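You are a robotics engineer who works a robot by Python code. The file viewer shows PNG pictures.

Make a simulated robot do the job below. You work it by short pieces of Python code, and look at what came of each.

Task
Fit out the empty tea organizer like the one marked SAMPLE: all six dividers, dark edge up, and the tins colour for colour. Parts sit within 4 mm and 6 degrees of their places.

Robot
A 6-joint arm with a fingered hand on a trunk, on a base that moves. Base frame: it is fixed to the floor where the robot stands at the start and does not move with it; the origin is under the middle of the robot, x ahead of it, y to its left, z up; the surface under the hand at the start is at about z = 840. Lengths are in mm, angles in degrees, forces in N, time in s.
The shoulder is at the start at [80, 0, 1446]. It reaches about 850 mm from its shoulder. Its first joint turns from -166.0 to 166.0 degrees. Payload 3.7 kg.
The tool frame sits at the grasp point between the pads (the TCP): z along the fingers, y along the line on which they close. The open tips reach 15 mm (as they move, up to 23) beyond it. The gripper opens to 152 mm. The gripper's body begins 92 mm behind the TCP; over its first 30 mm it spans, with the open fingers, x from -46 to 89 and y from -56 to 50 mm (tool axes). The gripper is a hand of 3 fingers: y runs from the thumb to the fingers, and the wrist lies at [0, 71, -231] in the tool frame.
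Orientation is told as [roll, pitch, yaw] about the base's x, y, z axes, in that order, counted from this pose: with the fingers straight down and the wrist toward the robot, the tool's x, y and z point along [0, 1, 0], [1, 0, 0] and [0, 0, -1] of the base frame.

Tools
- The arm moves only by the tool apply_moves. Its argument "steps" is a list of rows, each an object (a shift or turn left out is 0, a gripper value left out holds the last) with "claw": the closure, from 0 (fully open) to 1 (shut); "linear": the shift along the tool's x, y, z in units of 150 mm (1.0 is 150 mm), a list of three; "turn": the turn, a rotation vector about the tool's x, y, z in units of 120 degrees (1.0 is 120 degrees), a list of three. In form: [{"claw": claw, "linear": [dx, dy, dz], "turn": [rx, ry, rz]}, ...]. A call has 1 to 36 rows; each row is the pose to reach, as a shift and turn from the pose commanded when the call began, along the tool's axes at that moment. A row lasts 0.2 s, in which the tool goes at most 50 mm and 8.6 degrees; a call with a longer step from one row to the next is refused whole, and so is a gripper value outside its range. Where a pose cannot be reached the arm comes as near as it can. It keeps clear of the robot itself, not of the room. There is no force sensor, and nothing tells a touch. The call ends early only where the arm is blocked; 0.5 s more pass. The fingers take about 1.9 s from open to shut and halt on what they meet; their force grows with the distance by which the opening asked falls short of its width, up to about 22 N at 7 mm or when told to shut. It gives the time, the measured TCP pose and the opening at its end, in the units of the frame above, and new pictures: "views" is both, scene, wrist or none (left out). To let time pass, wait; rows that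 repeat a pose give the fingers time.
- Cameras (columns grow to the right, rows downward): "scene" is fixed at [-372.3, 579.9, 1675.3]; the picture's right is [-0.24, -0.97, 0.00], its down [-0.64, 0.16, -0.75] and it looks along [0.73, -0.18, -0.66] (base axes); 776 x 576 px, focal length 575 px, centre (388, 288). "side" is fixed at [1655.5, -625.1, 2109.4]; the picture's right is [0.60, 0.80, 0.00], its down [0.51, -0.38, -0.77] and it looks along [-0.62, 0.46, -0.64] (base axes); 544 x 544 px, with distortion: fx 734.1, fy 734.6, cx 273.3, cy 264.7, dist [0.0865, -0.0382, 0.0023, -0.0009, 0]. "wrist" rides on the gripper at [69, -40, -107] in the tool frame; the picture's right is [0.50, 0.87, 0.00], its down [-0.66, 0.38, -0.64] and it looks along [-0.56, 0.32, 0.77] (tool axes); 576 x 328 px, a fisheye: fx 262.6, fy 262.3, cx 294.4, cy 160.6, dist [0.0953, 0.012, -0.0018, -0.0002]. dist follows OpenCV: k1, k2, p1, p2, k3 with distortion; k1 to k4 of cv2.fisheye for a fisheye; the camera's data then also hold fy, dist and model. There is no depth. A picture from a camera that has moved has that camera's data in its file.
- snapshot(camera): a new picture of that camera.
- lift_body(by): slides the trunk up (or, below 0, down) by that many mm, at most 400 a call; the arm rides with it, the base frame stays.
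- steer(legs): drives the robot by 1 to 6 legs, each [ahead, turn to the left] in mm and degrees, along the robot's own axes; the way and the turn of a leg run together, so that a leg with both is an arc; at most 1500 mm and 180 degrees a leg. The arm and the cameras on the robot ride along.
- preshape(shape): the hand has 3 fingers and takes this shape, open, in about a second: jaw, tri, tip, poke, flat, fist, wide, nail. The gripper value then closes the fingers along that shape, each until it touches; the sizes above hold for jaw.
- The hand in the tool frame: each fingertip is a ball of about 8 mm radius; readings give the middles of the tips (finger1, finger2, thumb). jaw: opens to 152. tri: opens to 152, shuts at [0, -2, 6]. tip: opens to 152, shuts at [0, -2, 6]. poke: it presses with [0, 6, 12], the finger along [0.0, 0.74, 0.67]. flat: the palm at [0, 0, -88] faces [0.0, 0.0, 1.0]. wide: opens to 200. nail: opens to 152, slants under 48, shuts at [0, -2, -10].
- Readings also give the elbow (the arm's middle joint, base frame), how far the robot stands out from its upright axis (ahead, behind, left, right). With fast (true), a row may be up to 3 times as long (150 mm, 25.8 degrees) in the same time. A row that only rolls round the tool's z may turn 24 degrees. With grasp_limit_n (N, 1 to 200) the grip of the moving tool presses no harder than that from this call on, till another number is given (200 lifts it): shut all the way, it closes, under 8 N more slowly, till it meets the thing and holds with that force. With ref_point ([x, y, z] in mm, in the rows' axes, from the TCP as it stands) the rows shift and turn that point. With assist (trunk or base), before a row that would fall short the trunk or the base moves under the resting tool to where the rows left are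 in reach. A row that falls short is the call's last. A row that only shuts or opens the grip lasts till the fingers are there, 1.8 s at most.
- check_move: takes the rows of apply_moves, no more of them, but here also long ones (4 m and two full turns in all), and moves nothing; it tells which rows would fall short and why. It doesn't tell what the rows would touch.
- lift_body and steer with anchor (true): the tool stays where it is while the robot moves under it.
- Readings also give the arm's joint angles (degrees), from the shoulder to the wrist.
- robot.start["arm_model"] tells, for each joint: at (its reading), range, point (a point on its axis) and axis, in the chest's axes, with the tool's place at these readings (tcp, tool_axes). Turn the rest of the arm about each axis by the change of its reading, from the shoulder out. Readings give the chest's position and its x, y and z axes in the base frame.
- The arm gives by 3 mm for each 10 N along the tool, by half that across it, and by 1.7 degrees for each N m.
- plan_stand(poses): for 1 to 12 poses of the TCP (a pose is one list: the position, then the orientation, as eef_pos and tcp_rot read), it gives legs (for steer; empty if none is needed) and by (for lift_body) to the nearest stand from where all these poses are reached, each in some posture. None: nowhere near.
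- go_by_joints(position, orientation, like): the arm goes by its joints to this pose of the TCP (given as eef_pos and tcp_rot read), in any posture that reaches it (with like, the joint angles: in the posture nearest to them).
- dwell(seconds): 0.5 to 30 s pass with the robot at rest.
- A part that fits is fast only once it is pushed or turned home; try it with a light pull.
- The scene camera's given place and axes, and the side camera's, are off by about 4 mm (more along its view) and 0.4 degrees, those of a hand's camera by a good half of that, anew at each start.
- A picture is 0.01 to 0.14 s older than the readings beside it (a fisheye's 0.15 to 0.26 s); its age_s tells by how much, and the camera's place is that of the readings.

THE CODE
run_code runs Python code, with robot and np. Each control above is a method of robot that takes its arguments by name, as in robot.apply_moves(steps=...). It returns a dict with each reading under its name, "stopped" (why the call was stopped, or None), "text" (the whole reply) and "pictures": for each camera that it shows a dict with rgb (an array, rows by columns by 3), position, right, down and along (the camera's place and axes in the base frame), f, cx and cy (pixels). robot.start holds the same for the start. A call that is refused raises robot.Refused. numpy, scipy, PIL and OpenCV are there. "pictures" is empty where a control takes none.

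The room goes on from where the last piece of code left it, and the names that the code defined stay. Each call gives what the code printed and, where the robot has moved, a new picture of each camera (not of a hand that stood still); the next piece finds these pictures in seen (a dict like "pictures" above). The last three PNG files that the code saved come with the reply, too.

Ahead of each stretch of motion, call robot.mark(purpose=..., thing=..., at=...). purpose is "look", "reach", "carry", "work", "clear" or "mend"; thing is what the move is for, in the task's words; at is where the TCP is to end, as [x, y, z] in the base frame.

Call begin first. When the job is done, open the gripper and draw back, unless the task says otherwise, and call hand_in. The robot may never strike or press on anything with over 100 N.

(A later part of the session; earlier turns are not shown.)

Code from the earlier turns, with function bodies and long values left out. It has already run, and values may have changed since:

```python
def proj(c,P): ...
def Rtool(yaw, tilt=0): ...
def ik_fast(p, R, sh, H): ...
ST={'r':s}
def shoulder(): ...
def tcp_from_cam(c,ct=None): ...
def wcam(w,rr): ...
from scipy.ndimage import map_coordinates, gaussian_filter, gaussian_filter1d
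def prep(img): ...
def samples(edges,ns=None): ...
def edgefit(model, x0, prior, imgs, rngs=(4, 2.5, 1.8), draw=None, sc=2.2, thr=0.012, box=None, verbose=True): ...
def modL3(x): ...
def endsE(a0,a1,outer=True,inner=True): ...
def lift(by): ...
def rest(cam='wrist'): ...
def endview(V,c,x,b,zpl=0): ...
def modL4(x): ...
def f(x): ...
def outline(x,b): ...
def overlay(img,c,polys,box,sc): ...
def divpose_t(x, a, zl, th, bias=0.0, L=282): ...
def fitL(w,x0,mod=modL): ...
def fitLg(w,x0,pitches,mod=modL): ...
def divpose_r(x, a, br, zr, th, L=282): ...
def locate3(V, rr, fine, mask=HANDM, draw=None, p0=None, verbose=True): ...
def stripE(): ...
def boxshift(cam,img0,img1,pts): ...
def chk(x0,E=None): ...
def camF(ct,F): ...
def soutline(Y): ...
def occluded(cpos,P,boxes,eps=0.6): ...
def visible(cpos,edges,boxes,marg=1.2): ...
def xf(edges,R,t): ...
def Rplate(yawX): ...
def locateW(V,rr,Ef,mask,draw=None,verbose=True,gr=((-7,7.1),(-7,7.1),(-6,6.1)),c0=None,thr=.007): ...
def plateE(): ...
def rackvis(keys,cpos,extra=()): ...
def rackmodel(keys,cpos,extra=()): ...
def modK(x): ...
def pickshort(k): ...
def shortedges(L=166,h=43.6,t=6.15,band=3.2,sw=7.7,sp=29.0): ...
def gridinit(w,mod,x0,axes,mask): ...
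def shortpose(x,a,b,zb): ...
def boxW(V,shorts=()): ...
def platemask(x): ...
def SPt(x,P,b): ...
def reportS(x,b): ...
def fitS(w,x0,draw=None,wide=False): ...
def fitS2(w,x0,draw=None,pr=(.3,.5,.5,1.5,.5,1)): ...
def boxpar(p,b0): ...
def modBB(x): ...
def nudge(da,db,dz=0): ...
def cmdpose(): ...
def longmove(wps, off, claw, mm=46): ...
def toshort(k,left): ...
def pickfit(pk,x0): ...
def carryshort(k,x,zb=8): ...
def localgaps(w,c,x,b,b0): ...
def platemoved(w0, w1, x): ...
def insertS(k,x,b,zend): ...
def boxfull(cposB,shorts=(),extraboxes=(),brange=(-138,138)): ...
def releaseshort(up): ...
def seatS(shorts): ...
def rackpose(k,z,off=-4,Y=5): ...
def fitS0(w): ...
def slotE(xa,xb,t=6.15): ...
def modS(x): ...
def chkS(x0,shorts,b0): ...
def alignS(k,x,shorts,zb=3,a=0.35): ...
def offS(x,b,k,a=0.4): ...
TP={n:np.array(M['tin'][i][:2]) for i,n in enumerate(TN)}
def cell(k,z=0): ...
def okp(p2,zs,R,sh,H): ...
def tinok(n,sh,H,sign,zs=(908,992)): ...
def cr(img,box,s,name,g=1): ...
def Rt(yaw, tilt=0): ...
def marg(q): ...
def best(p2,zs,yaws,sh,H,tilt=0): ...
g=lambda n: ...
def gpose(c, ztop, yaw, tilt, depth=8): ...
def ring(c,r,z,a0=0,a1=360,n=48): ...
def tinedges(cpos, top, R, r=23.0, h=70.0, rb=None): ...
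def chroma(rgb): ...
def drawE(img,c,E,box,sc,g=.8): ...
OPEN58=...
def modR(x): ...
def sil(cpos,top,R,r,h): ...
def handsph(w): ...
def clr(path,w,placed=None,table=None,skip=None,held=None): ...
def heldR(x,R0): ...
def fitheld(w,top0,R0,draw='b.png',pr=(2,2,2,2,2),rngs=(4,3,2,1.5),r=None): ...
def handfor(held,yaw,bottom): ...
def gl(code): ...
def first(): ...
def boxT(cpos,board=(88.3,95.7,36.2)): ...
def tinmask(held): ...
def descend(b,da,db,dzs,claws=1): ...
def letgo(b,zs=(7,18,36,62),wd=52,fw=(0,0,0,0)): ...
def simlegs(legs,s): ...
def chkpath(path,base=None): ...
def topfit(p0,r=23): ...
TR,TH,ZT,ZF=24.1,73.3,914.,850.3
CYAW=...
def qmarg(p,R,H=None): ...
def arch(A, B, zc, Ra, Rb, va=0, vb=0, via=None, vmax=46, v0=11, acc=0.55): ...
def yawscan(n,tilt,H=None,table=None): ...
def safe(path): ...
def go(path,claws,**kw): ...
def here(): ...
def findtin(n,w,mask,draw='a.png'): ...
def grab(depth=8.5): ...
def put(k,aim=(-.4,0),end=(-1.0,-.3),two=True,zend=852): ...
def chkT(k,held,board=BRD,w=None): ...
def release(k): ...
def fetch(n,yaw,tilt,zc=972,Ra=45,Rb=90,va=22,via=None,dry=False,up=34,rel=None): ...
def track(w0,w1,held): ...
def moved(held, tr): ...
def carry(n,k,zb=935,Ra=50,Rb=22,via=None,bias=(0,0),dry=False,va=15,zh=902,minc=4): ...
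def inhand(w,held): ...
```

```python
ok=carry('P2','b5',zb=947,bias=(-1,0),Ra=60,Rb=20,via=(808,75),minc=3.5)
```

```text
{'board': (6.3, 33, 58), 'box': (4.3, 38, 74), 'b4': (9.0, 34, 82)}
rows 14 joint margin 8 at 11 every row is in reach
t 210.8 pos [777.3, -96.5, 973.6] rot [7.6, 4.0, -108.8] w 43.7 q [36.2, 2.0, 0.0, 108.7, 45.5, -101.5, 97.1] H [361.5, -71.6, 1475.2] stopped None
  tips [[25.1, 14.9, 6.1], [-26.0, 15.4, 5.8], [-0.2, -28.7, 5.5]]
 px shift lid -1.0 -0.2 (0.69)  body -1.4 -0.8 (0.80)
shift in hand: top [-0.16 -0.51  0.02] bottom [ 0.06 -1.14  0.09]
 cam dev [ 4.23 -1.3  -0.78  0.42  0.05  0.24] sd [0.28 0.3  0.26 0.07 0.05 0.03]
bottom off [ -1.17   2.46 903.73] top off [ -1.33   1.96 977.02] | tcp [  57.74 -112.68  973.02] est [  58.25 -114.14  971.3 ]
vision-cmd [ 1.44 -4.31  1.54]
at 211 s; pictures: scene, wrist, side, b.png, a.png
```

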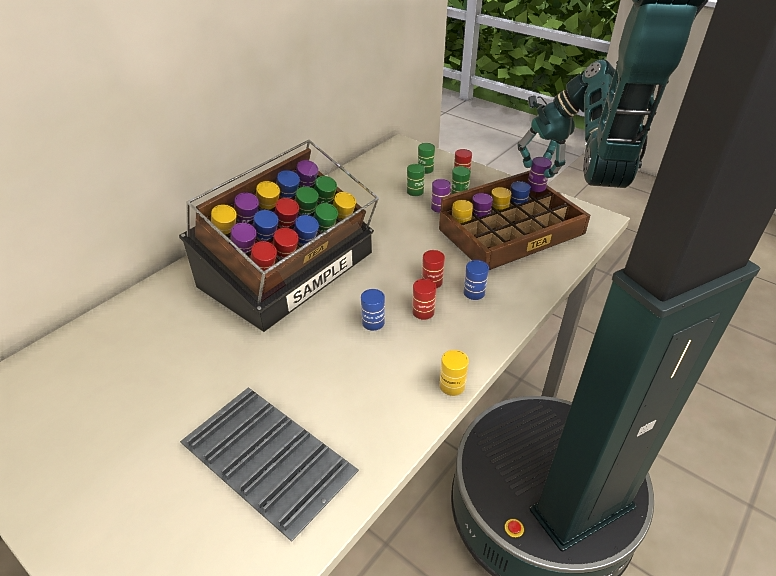

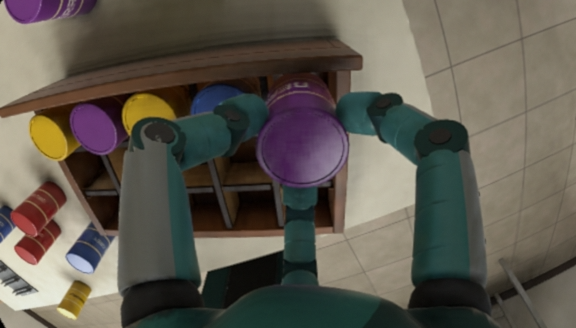

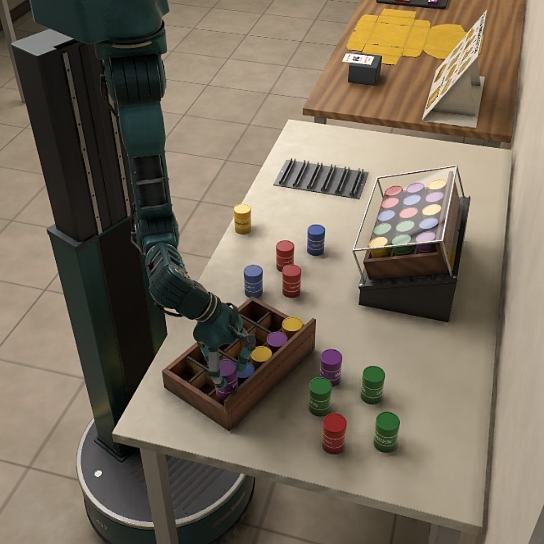

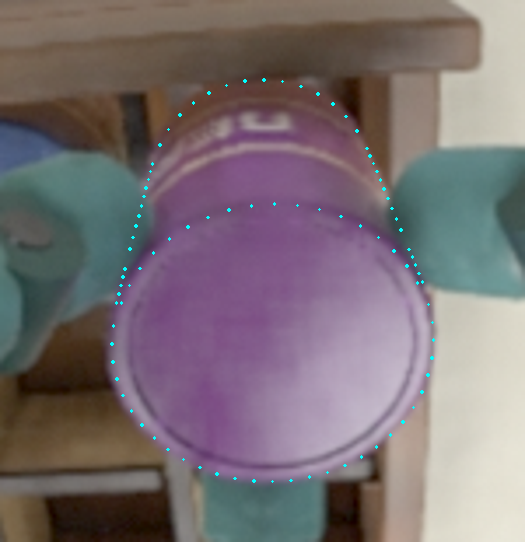

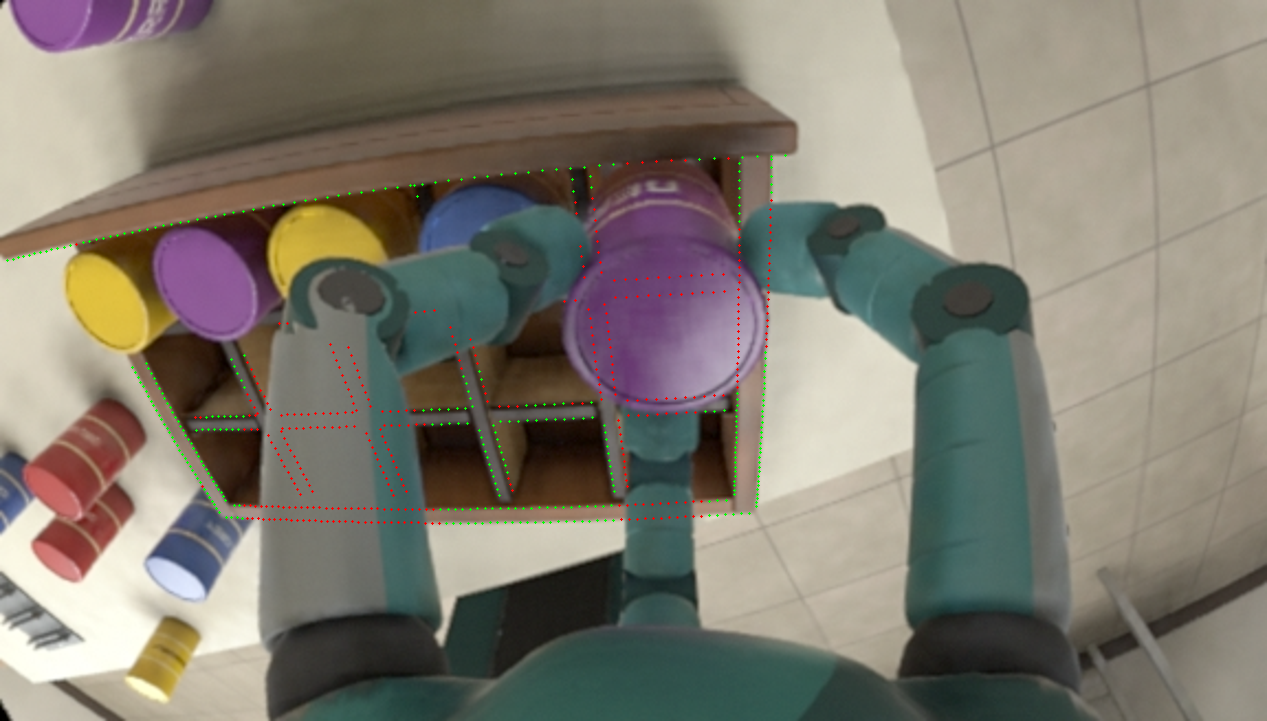

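```python
print(put('b5',aim=(-.7,.1),end=(-1.4,0),two=True,zend=853.5))
```

```text
t 212.1 pos [778.8, -97.5, 948.8] rot [7.6, 4.0, -108.8] w 44.1 q [36.4, 1.5, 0.0, 104.2, 44.9, -98.1, 93.4] H [361.6, -71.8, 1475.2] stopped None
  tips [[25.1, 14.9, 6.1], [-26.0, 15.4, 5.8], [-0.2, -28.7, 5.5]]
 cam dev [ 5.61 -2.43  0.08  0.58  0.22  0.13] sd [0.21 0.22 0.22 0.06 0.05 0.03]
bottom off [ -1.07  -0.21 878.68] top off [ -1.05  -0.76 951.98] | tcp [  58.01 -115.39  947.98] est [  58.21 -115.04  951.3 ]
 px shift lid -0.0 -0.0 (0.95)  body -0.0 0.2 (0.65)
t 213.2 pos [779.5, -98.5, 924.2] rot [7.6, 4.0, -108.8] w 44.1 q [36.4, 1.3, 0.0, 99.1, 44.5, -94.4, 89.6] H [361.6, -71.8, 1475.2] stopped None
  tips [[25.1, 14.9, 6.1], [-26.0, 15.4, 5.8], [-0.2, -28.7, 5.5]]
 cam dev [ 4.61 -1.79  1.05  0.57  0.17  0.1 ] sd [0.2  0.18 0.2  0.05 0.05 0.03]
bottom off [ -1.11  -0.5  853.24] top off [ -1.08  -1.   926.54] | tcp [  57.99 -115.64  922.54] est [  57.68 -115.19  922.8 ]
 px shift lid -0.0 -0.0 (0.93)  body 4.8 6.4 (0.13)
True
at 213 s; pictures: scene, wrist, side, a.png
```

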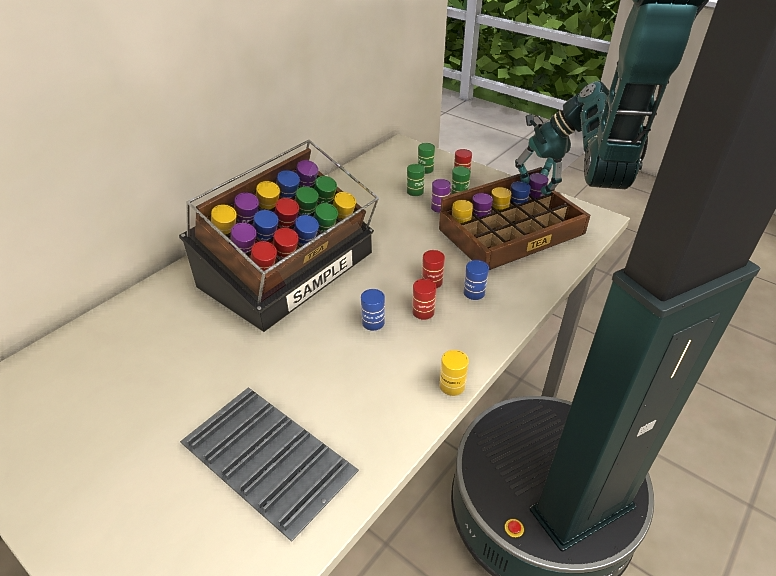

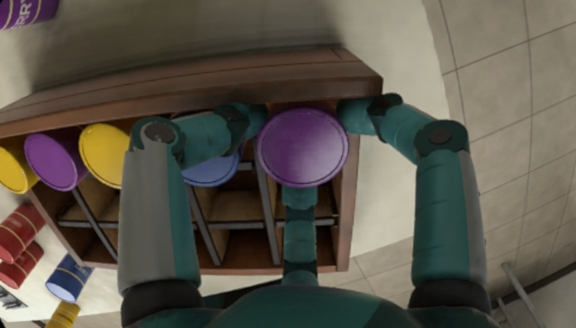

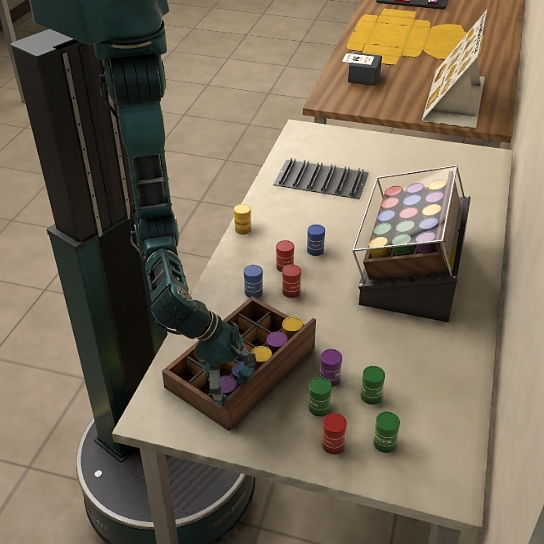

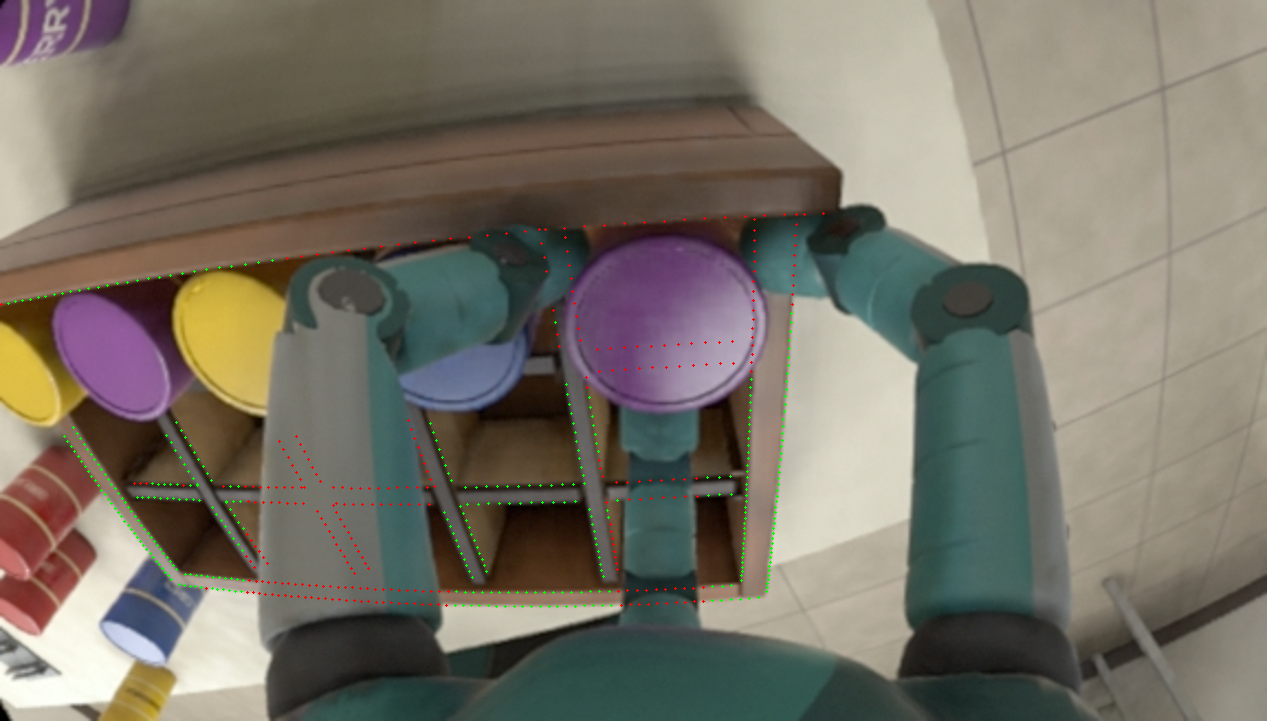

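```python
CYAW['m1']=-106; OFF=np.array([1.6,-4.7,1.2])
ok=fetch('P3',-84,0,rel='b5',zc=975,Ra=30,va=28,Rb=60)
```

```text
{'board': (16.8, 0, 36), 'P3': (19.0, 21, 0)}
rows 9 joint margin 14 at 2 every row is in reach
t 214.7 pos [777.6, -98.0, 924.1] rot [7.7, 4.0, -108.7] w 53.2 q [36.4, 1.2, 0.0, 99.3, 44.6, -94.4, 89.6] H [361.0, -72.1, 1475.2] stopped None
  tips [[28.8, 17.2, 6.0], [-30.1, 17.2, 6.2], [-0.4, -31.7, 5.0]]
t 216.9 pos [838.2, 140.1, 944.2] rot [-0.1, 0.0, -84.1] w 62.1 q [-3.1, 22.2, 0.0, 75.9, 39.2, -89.4, 103.6] H [361.4, -72.0, 1475.2] stopped None
  tips [[34.6, 19.3, 6.1], [-34.1, 19.5, 5.6], [-0.2, -38.5, 6.3]]
 n 74 mad 0.20 per edge [-0.1, -0.6, -0.4, 0.8, 1.1, -0.1]
tin [841.13 140.18 908.72  23.79] vs map [-0.2   3.09 -4.78] from tcp [  2.69   0.17 -34.71]
at 217 s; pictures: scene, wrist, side, a.png
```

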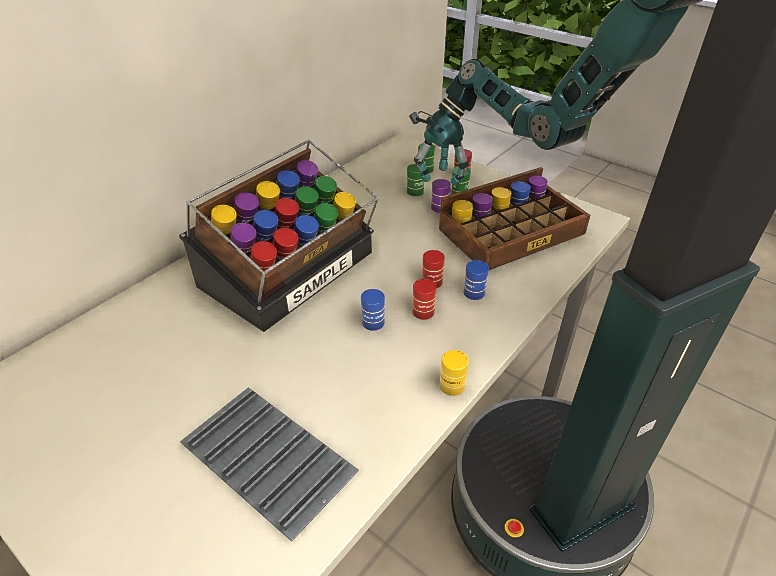

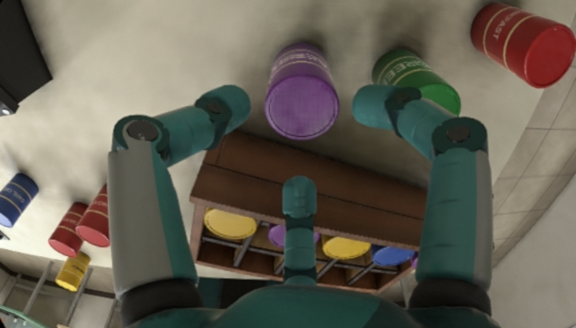

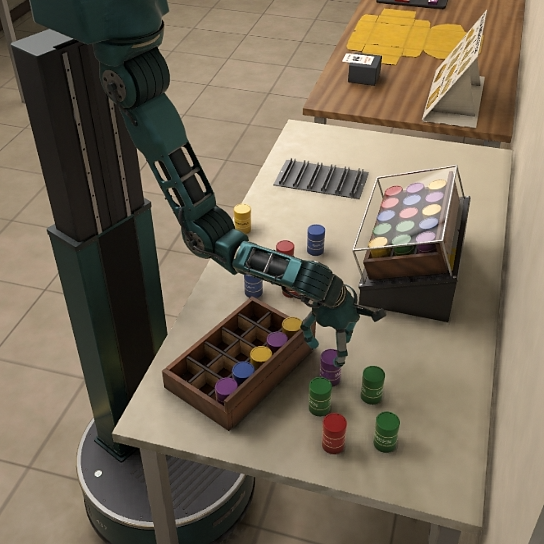

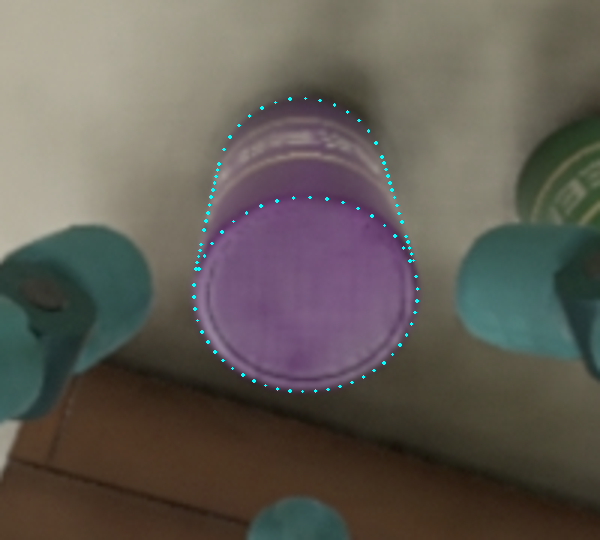

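```python
src_=open('/dev/null') if False else None
def findtin(n,w,mask,draw='a.png'):
    c=wcam(w,ST['r']); ch=chroma(w['rgb']); I=prep(ch); t0=np.array([*TP[n],913.])
    P,T,_=samples(sil(c['position'],t0,np.eye(3),23.6,TH)); gx=gaussian_filter(I,(1,1,0),order=(0,1,0)); gy=gaussian_filter(I,(1,1,0),order=(1,0,0))
    bst=(-1,None)
    for dx in np.arange(-12,12.1,1):
        for dy in np.arange(-12,12.1,1):
            u=proj(c,P+[dx,dy,0]); t=proj(c,P+[dx,dy,0]+.2*T)-u; t/=np.linalg.norm(t,axis=1)[:,None]; X=np.clip(u[:,0].round().astype(int),0,575); Y=np.clip(u[:,1].round().astype(int),0,327)
            s=(np.sqrt(np.linalg.norm(-gx[Y,X]*t[:,1:]+gy[Y,X]*t[:,:1],axis=1))*~mask[Y,X]).mean()
            if s>bst[0]: bst=(s,t0+[dx,dy,0])
    x,s=edgefit(lambda x:[(c,sil(c['position'],x[:3],np.eye(3),x[3],TH))],[*bst[1],23.6],[3,3,.9,.15],[(ch,mask)],rngs=(3,2,1.5),thr=.003)
    p,R=tcp_from_cam(c); print('tin',x,'vs map',x[:3]-t0,'from tcp',x[:3]-p)
    if draw: drawE(w['rgb'],c,tinedges(c['position'],x[:3],np.eye(3),x[3],TH),(200,10,400,190),3).save(draw)
    return x[:3],(p,R)
t,b=findtin('P3',rest(),OPEN58,None); ST['pick']=('P3',t,b,0); grab(8)
```

```text
n 73 mad 0.18 per edge [-0.0, -0.4, -0.2, 0.4, 0.3, 0.0]
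tin [842.16 141.01 911.28  23.32] vs map [ 0.83  3.93 -1.72] from tcp [  3.72   1.01 -32.14]
rows 4 joint margin 28 at 0 every row is in reach
t 219.6 pos [843.1, 142.4, 910.6] rot [0.0, 0.2, -84.1] w 45.5 q [-3.1, 23.3, 0.0, 66.6, 39.6, -82.9, 98.4] H [361.7, -71.7, 1475.2] stopped None
  tips [[27.3, 15.0, 4.7], [-26.3, 14.7, 5.1], [0.4, -28.1, 4.8]]
 n 61 mad 0.23 per edge [-0.1, -0.6, -0.1, 0.3, 0.5, 0.0]
held top [ 0.54  2.16 -3.5 ] turn [ 0.3  -0.47] sd [0.34 0.25 0.3  0.24 0.26] lean in hand 0.5 axis at tips [0.62 2.15 6.  ]
tips mid [0.47 0.53 4.87]
at 220 s; pictures: scene, wrist, side, b.png
```

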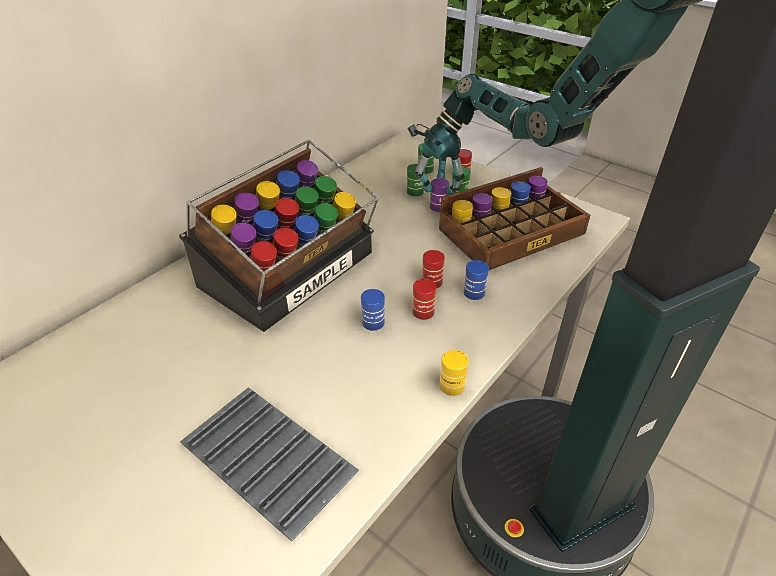

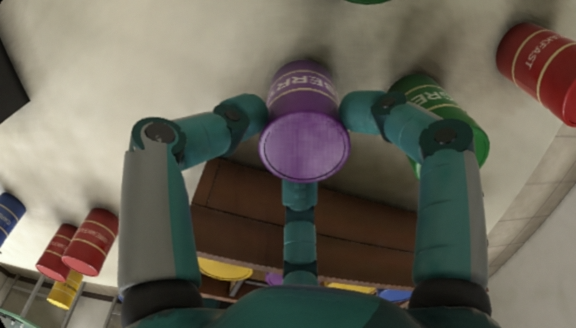

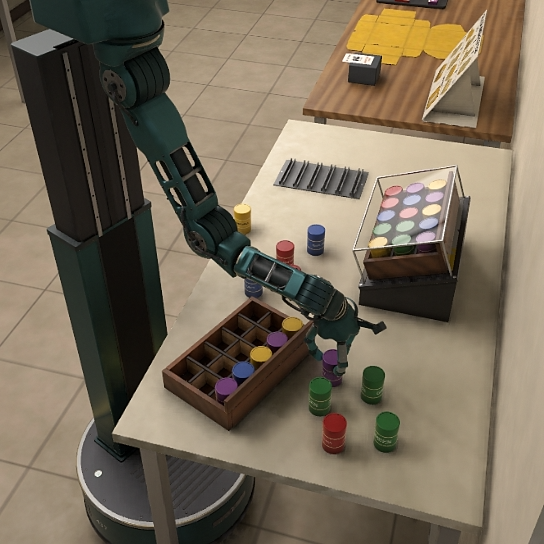

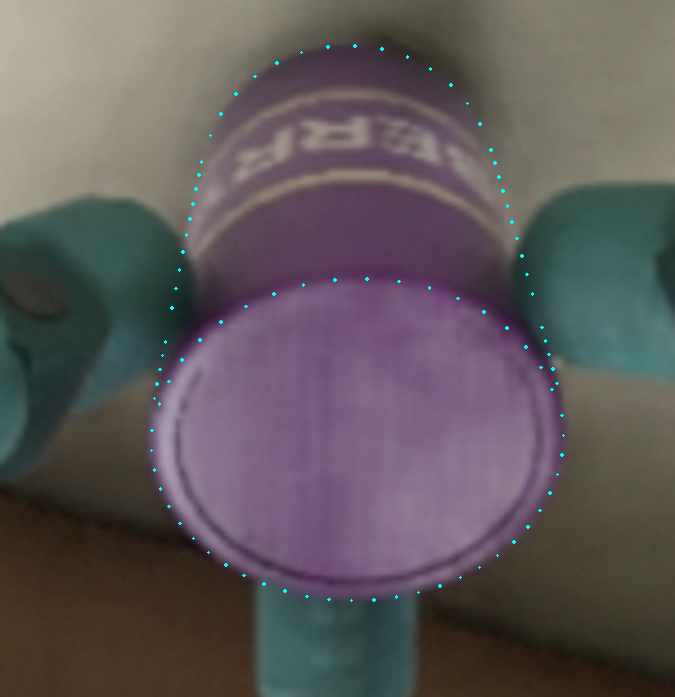

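```python
ok=carry('P3','m1',zb=947,bias=(0,0),Ra=45,Rb=30,minc=3.5)
```

```text
{'board': (12.9, 10, 98), 'box': (4.3, 23, 58), 'b1': (8.4, 19, 66)}
rows 9 joint margin 14 at 3 every row is in reach
t 221.9 pos [663.4, 112.8, 970.3] rot [-0.3, -0.1, -106.0] w 44.7 q [-11.6, -10.6, 0.0, 122.9, 29.3, -84.5, 135.9] H [362.9, -70.5, 1476.0] stopped None
  tips [[26.9, 15.2, 4.8], [-26.7, 15.2, 5.8], [0.4, -28.1, 4.8]]
 px shift lid 0.4 -0.2 (0.71)  body 0.2 -0.4 (0.92)
shift in hand: top [ 0.22  0.11 -0.  ] bottom [ 0.29 -0.08 -0.  ]
 cam dev [ 3.67  1.86 -1.9   0.06 -0.05  0.09] sd [0.21 0.31 0.26 0.07 0.06 0.03]
bottom off [ -0.07  -0.06 902.62] top off [ -0.23  -0.07 975.92] | tcp [  0.65 118.28 972.41] est [  1.02 118.14 971.8 ]
vision-cmd [ 0.65 -4.78  2.61]
at 222 s; pictures: scene, wrist, side, b.png, a.png
```

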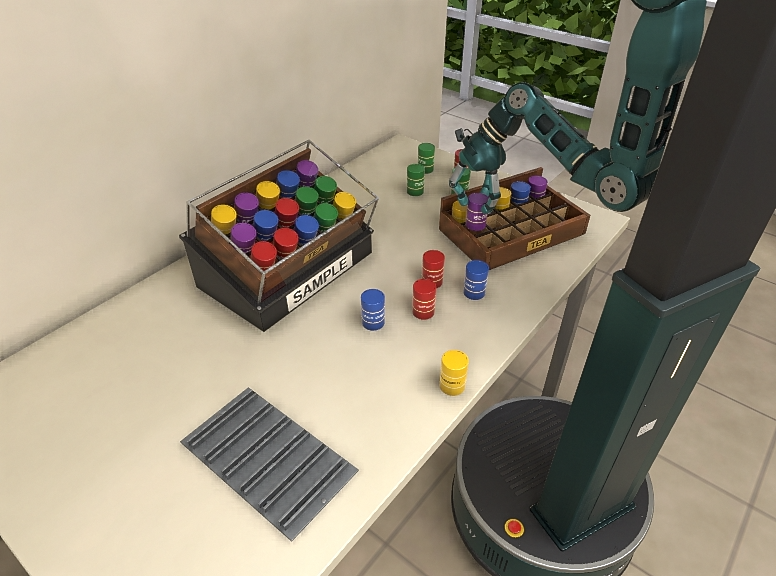

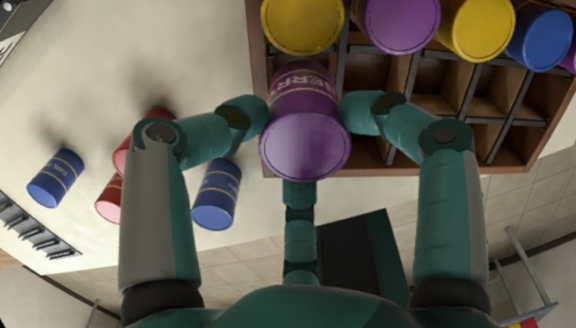

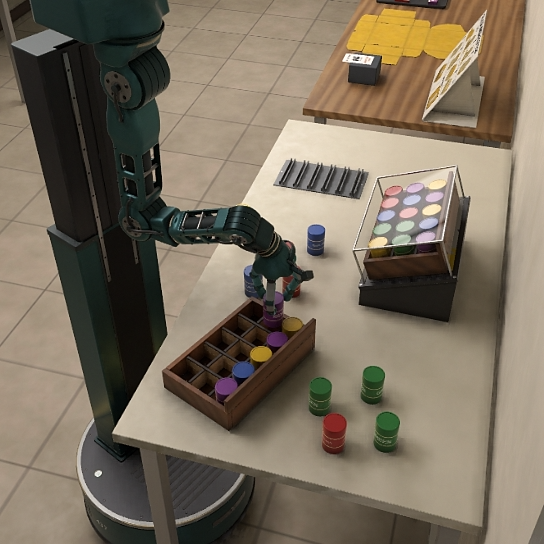

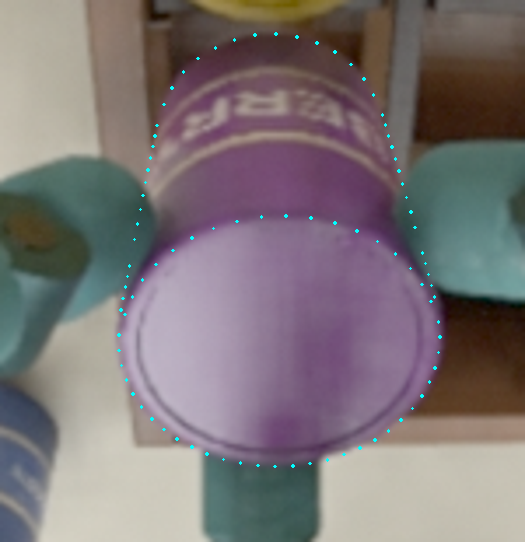

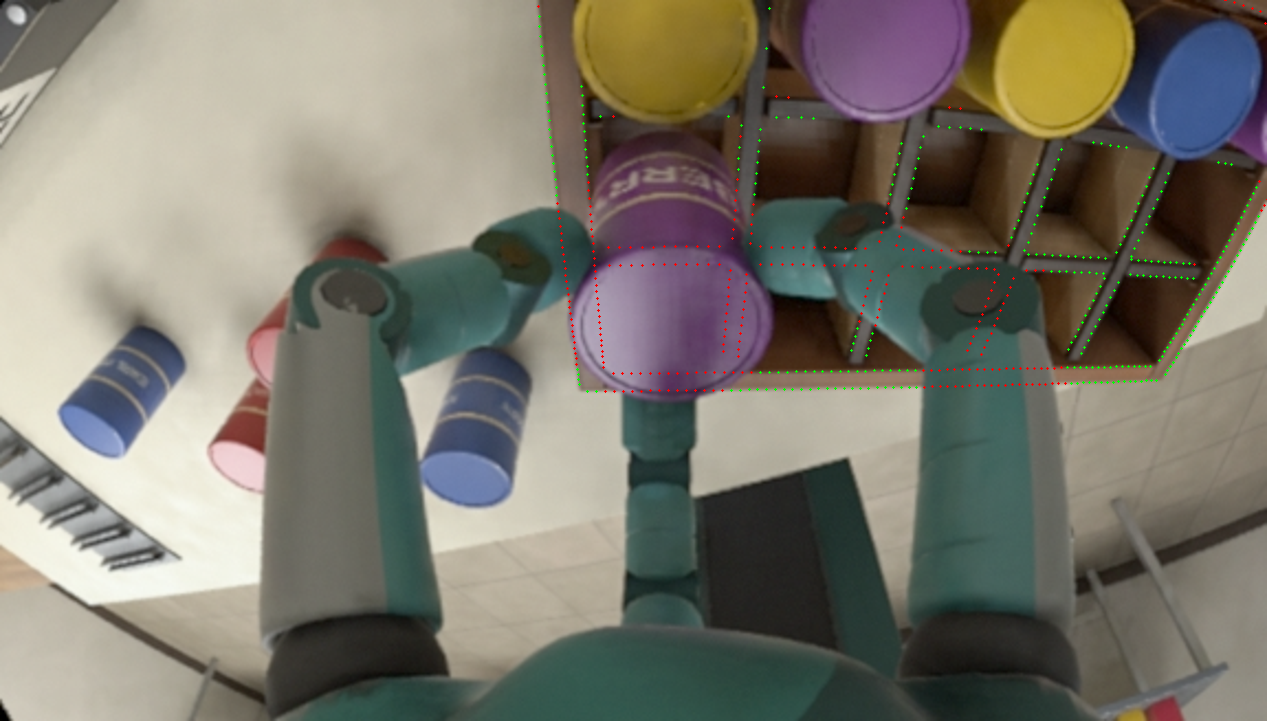

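```python
print(put('m1',aim=(-.2,0),end=(-.2,0),two=False,zend=852.5))
for y in (-86,-70,-56,-46):
    print(y); fetch('B2',y,0,rel='m1',zc=960,Ra=35,va=20,Rb=70,dry=True)
    G=gpose(TP['B2'],ZT,y,0,8); safe([(G[0]+[0,0,30],G[1]),G])
```

```text
t 223.6 pos [663.6, 113.2, 921.4] rot [-0.3, 0.0, -106.0] w 44.2 q [-11.6, -11.9, 0.0, 113.1, 30.3, -74.8, 130.3] H [360.7, -71.2, 1475.9] stopped None
  tips [[26.9, 15.2, 4.8], [-26.7, 15.2, 5.8], [0.4, -28.1, 4.8]]
 cam dev [ 3.71  0.47  0.23  0.18 -0.14  0.18] sd [0.17 0.21 0.17 0.06 0.05 0.03]
bottom off [ -0.75   0.26 850.73] top off [ -0.82   0.17 924.03] | tcp [  0.05 118.52 920.52] est [  0.52 118.33 922.3 ]
 px shift lid -0.0 -0.6 (0.77)  body -0.4 -0.2 (0.28)
True
-86
{'m1': (10.0, 0, 0), 'B2': (19.0, 16, 18)}
rows 7 joint margin -2 at 5 every row is in reach
rows 2 joint margin 21 at 0 every row is in reach
-70
{'b1': (19.6, 0, 0), 'b2': (18.7, 0, 1), 'm1': (8.5, 0, 0), 'B2': (19.0, 19, 18)}
rows 8 joint margin 2 at 7 every row is in reach
rows 2 joint margin 1 at 1 every row is in reach
-56
{'m1': (9.6, 0, 0), 'B2': (19.0, 22, 18)}
rows 9 joint margin 7 at 8 every row is in reach
rows 2 joint margin 6 at 1 every row is in reach
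-46
{'m1': (9.8, 0, 0), 'B2': (19.0, 25, 18)}
rows 10 joint margin 10 at 7 every row is in reach
rows 2 joint margin 10 at 1 every row is in reach
at 224 s; pictures: scene, wrist, side, a.png
```

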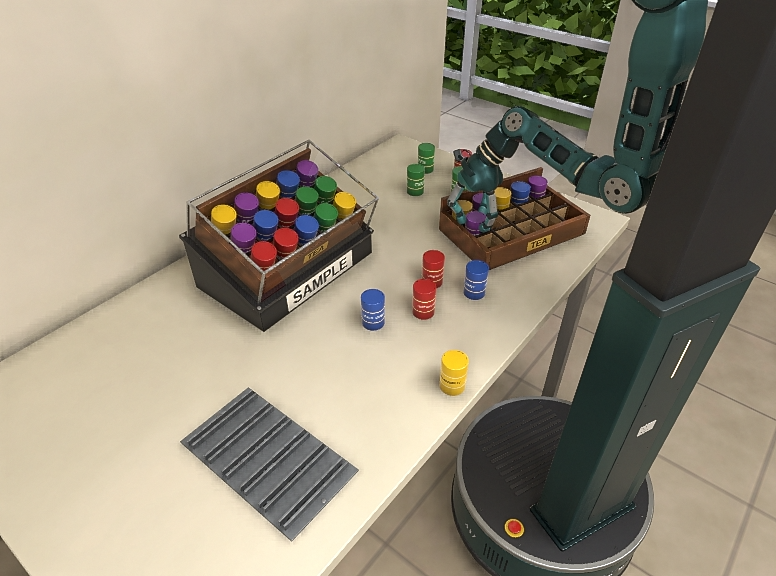

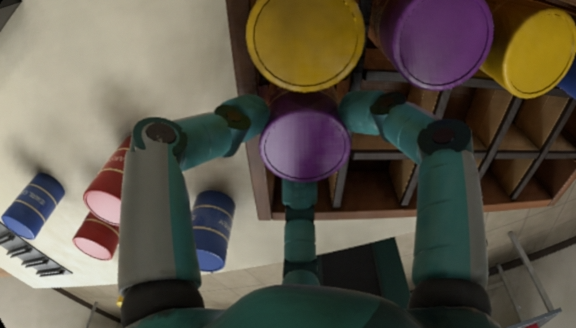

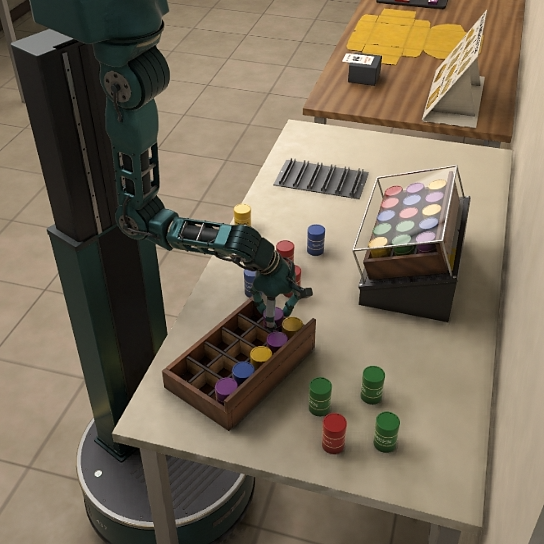

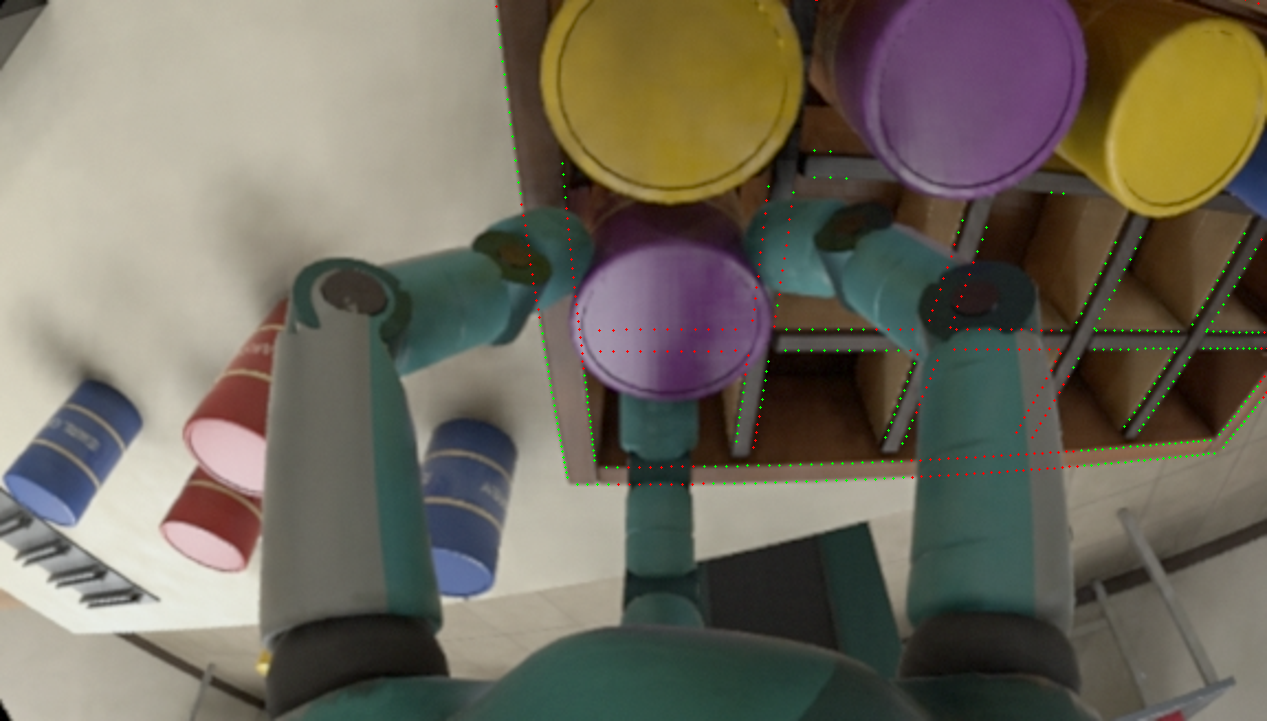

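```python
for y in (-86,-80,-70): print(y,ik_fast(np.array([*TP['B2'],1000]),Rtool(y),shoulder(),1476))
ok=fetch('B2',-82,0,rel='m1',zc=960,Ra=35,va=20,Rb=70,via=(585,150))
```

```text
-86 [  65.56  -20.2   137.07   18.06  -80.92  154.52 1143.53]
-80 [  63.41  -19.45  136.57   22.67  -83.68  147.74 1142.44]
-70 [  60.42  -17.88  135.48   29.3   -89.18  137.56 1140.36]
{'m1': (10.1, 0, 0), 'B2': (19.0, 16, 18)}
rows 7 joint margin -1 at 5 every row is in reach
t 224.8 pos [663.8, 113.0, 921.0] rot [-0.3, -0.1, -106.0] w 51.8 q [-11.5, -11.9, 0.0, 113.1, 30.3, -74.8, 130.2] H [361.0, -71.2, 1475.8] stopped None
  tips [[29.4, 17.2, 5.9], [-28.4, 17.1, 6.0], [-0.2, -32.0, 5.9]]
t 226.7 pos [501.9, 170.1, 946.3] rot [0.3, -0.2, -82.1] w 59.9 q [-51.7, -21.7, 0.0, 125.9, 21.2, -70.2, 146.4] H [361.0, -71.2, 1475.8] stopped None
  tips [[34.5, 19.7, 5.6], [-33.8, 18.4, 5.6], [0.6, -39.0, 6.5]]
 n 73 mad 0.27 per edge [-0.2, -0.5, -1.1, 0.1, 0.8, -0.2]
tin [499.88 169.41 914.19  23.67] vs map [-1.6   1.55  1.19] from tcp [ -1.22  -0.48 -31.04]
at 227 s; pictures: scene, wrist, side, a.png
```

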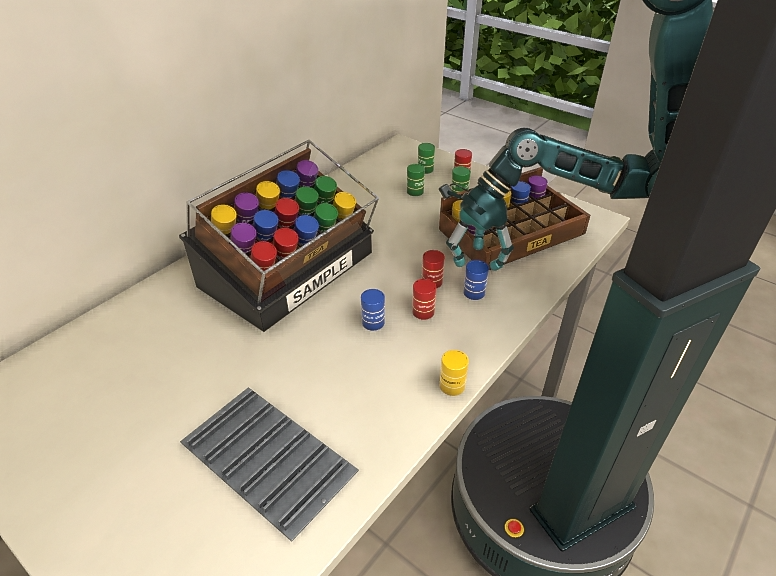

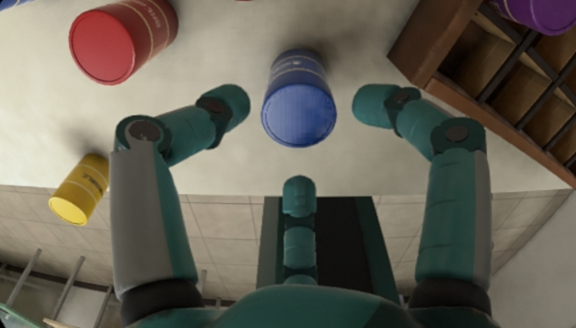

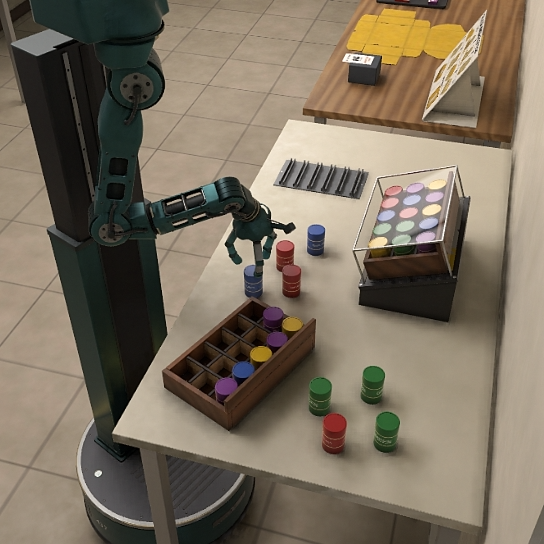

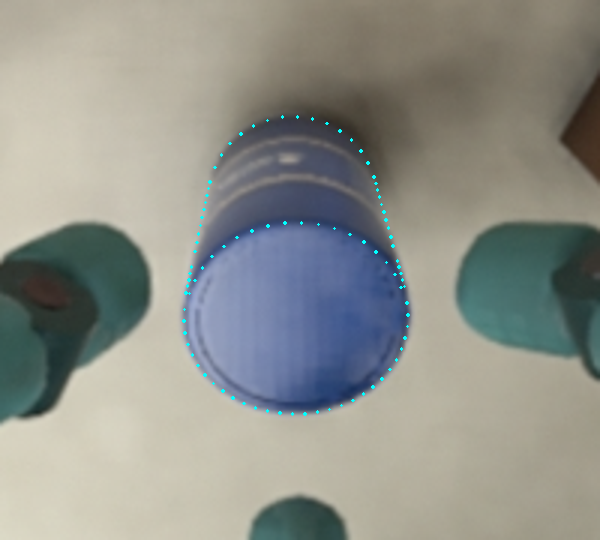

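```python
def sound():
    h=ST['held']; ax=h[0]+h[1][:,2]*(6-h[0][2])/h[1][2,2]; d=np.linalg.norm((ax-np.mean(ST['r']['fingertips'],0))[:2])
    return 42<ST['r']['gripper_width']<47.5 and -8<h[0][2]<1 and d<2.3
grab(8)
if sound(): ok=carry('B2','m2',zb=936,Ra=60,Rb=25,via=(610,135))
```

```text
rows 4 joint margin 23 at 0 every row is in reach
t 229.3 pos [497.8, 171.6, 912.2] rot [0.2, -0.2, -82.1] w 42.1 q [-52.8, -22.0, 0.0, 119.1, 21.7, -63.2, 144.7] H [361.0, -71.3, 1475.8] stopped None
  tips [[26.7, 16.0, 6.7], [-26.0, 15.0, 5.3], [0.9, -26.3, 5.0]]
 n 60 mad 0.23 per edge [-0.0, -0.5, -0.9, 0.1, 0.9, -0.1]
held top [ 0.4   2.96 -0.21] turn [ 0.67 -0.47] sd [0.33 0.24 0.29 0.24 0.27] lean in hand 0.9 axis at tips [0.44 2.88 6.  ]
tips mid [0.53 1.57 5.67]
{'box': (4.3, 25, 70), 'b2': (9.8, 22, 70), 'm1': (5.6, 20, 90)}
rows 10 joint margin 2 at 2 every row is in reach
t 231.8 pos [678.4, 55.8, 973.1] rot [-0.6, -1.0, -120.0] w 41.9 q [0.3, -12.8, 0.0, 125.8, 27.7, -84.9, 138.2] H [361.1, -71.1, 1475.8] stopped None
  tips [[26.7, 16.0, 6.7], [-26.0, 15.0, 5.3], [0.9, -26.3, 5.0]]
 px shift lid -0.2 -0.2 (0.66)  body -0.4 -0.4 (0.88)
shift in hand: top [ 0.06 -0.16 -0.  ] bottom [ 0.12 -0.4  -0.01]
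 cam dev [ 4.75  0.24 -2.97  0.23  0.23  0.18] sd [0.2  0.25 0.11 0.06 0.04 0.03]
bottom off [ -1.28  -0.39 902.33] top off [ -0.88  -0.97 975.62] | tcp [  1.17  59.33 975.38] est [  2.21  60.38 975.06]
vision-cmd [ 0.37 -6.15  1.4 ]
at 232 s; pictures: scene, wrist, side, b.png, a.png
```

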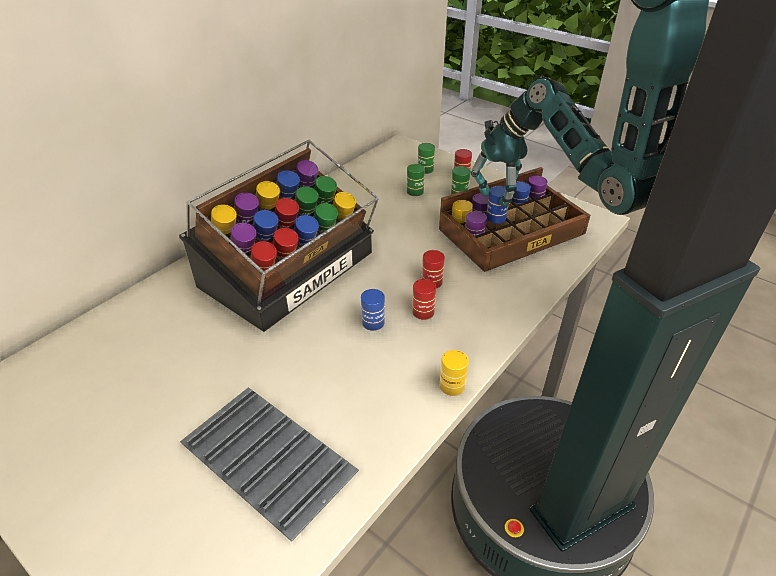

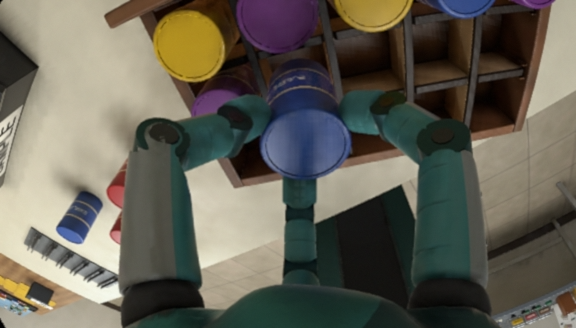

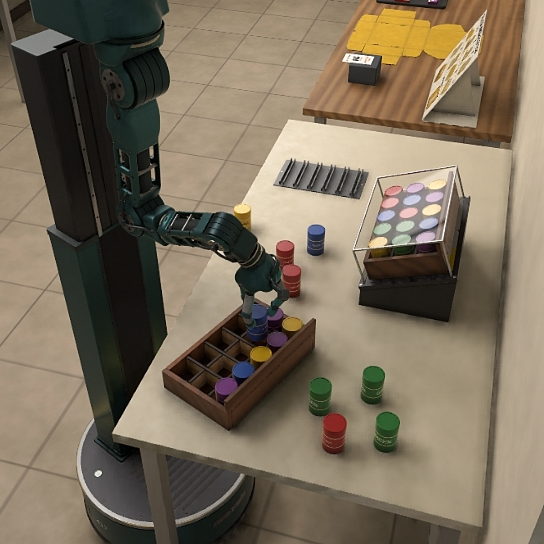

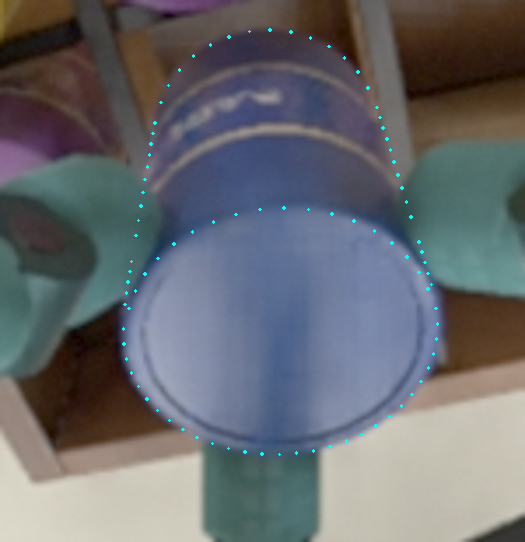

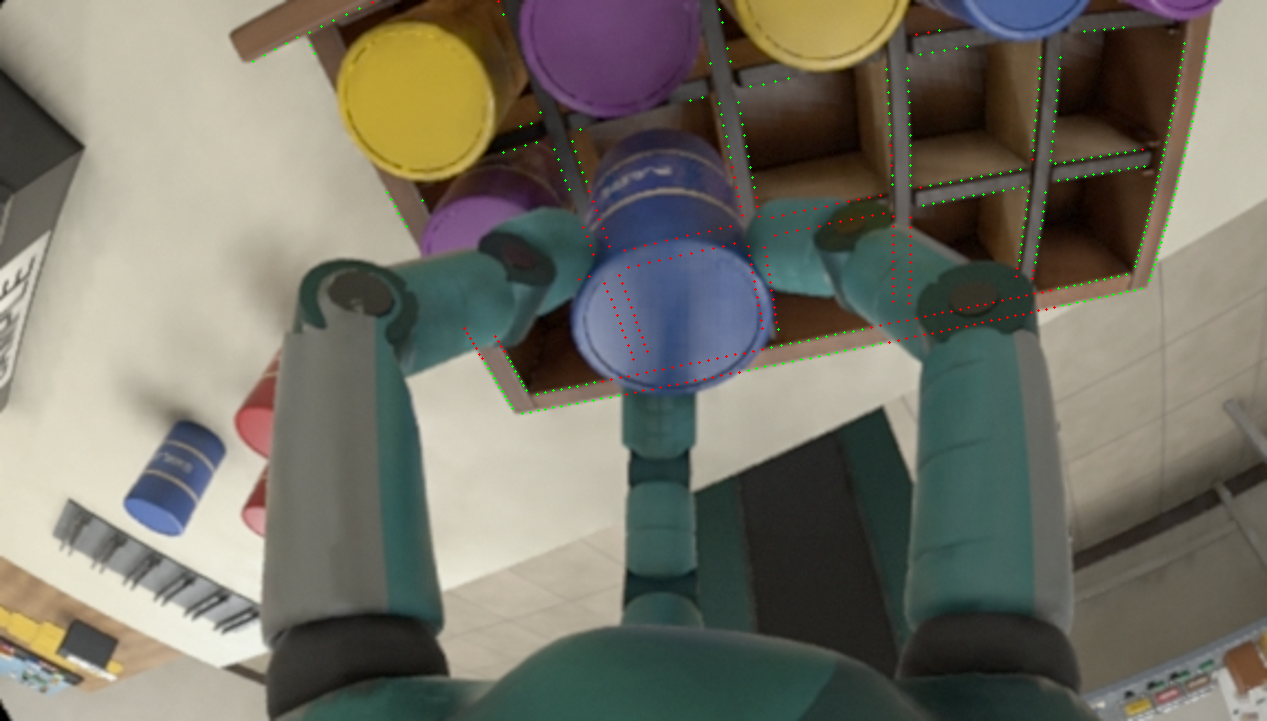

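```python
OFF=np.array([1.0,-5.0,1.5])
def down(k): return abs(ST['chk'][1][2]-852)<3.5 and np.abs(ST['chk'][1][:2]).max()<3
ok=put('m2',aim=(-.2,0),end=(-.2,.2),two=False,zend=852.5); print(ok)
if ok and down('m2'): ok=fetch('R3',-139,0,rel='m2',zc=972,Ra=45,va=22,Rb=80)
```

```text
t 233.5 pos [681.3, 59.1, 923.8] rot [-0.6, -0.9, -120.1] w 42.1 q [0.1, -14.0, 0.0, 116.0, 28.5, -75.0, 133.1] H [361.1, -71.2, 1475.8] stopped None
  tips [[26.7, 16.0, 6.7], [-26.0, 15.0, 5.3], [0.9, -26.3, 5.0]]
 cam dev [ 5.45 -0.64 -1.67  0.25  0.03  0.1 ] sd [0.14 0.24 0.09 0.06 0.03 0.02]
bottom off [  0.75  -0.06 851.77] top off [  1.19  -0.44 925.07] | tcp [  3.24  59.87 924.82] est [  2.25  59.93 925.55]
 px shift lid -0.2 -0.0 (0.86)  body -5.4 -1.2 (0.20)
True
{'b1': (18.5, 0, 36), 'b2': (17.7, 0, 36), 'm1': (19.3, 0, 36), 'm2': (15.8, 0, 18), 'R3': (19.0, 25, 0)}
rows 10 joint margin 15 at 0 every row is in reach
t 234.7 pos [681.2, 59.1, 924.2] rot [-0.6, -0.9, -120.1] w 52.4 q [0.1, -14.0, 0.0, 116.1, 28.5, -75.1, 133.1] H [361.1, -71.3, 1475.8] stopped None
  tips [[30.3, 16.6, 6.1], [-28.8, 17.3, 6.2], [0.1, -32.6, 5.4]]
t 237.1 pos [982.2, 30.6, 943.4] rot [0.0, -0.1, -139.1] w 60.9 q [9.3, 36.4, 0.0, 50.8, 27.3, -56.5, 134.4] H [361.2, -71.3, 1475.8] stopped None
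  tips [[33.4, 18.5, 6.2], [-33.5, 19.1, 6.0], [0.7, -38.0, 6.0]]
 n 74 mad 0.21 per edge [0.0, -0.8, 0.1, -0.3, 0.5, -0.1]
tin [983.11  27.73 912.7   23.5 ] vs map [ 0.63  0.79 -0.3 ] from tcp [  1.43  -2.94 -29.88]
at 237 s; pictures: scene, wrist, side, a.png
```

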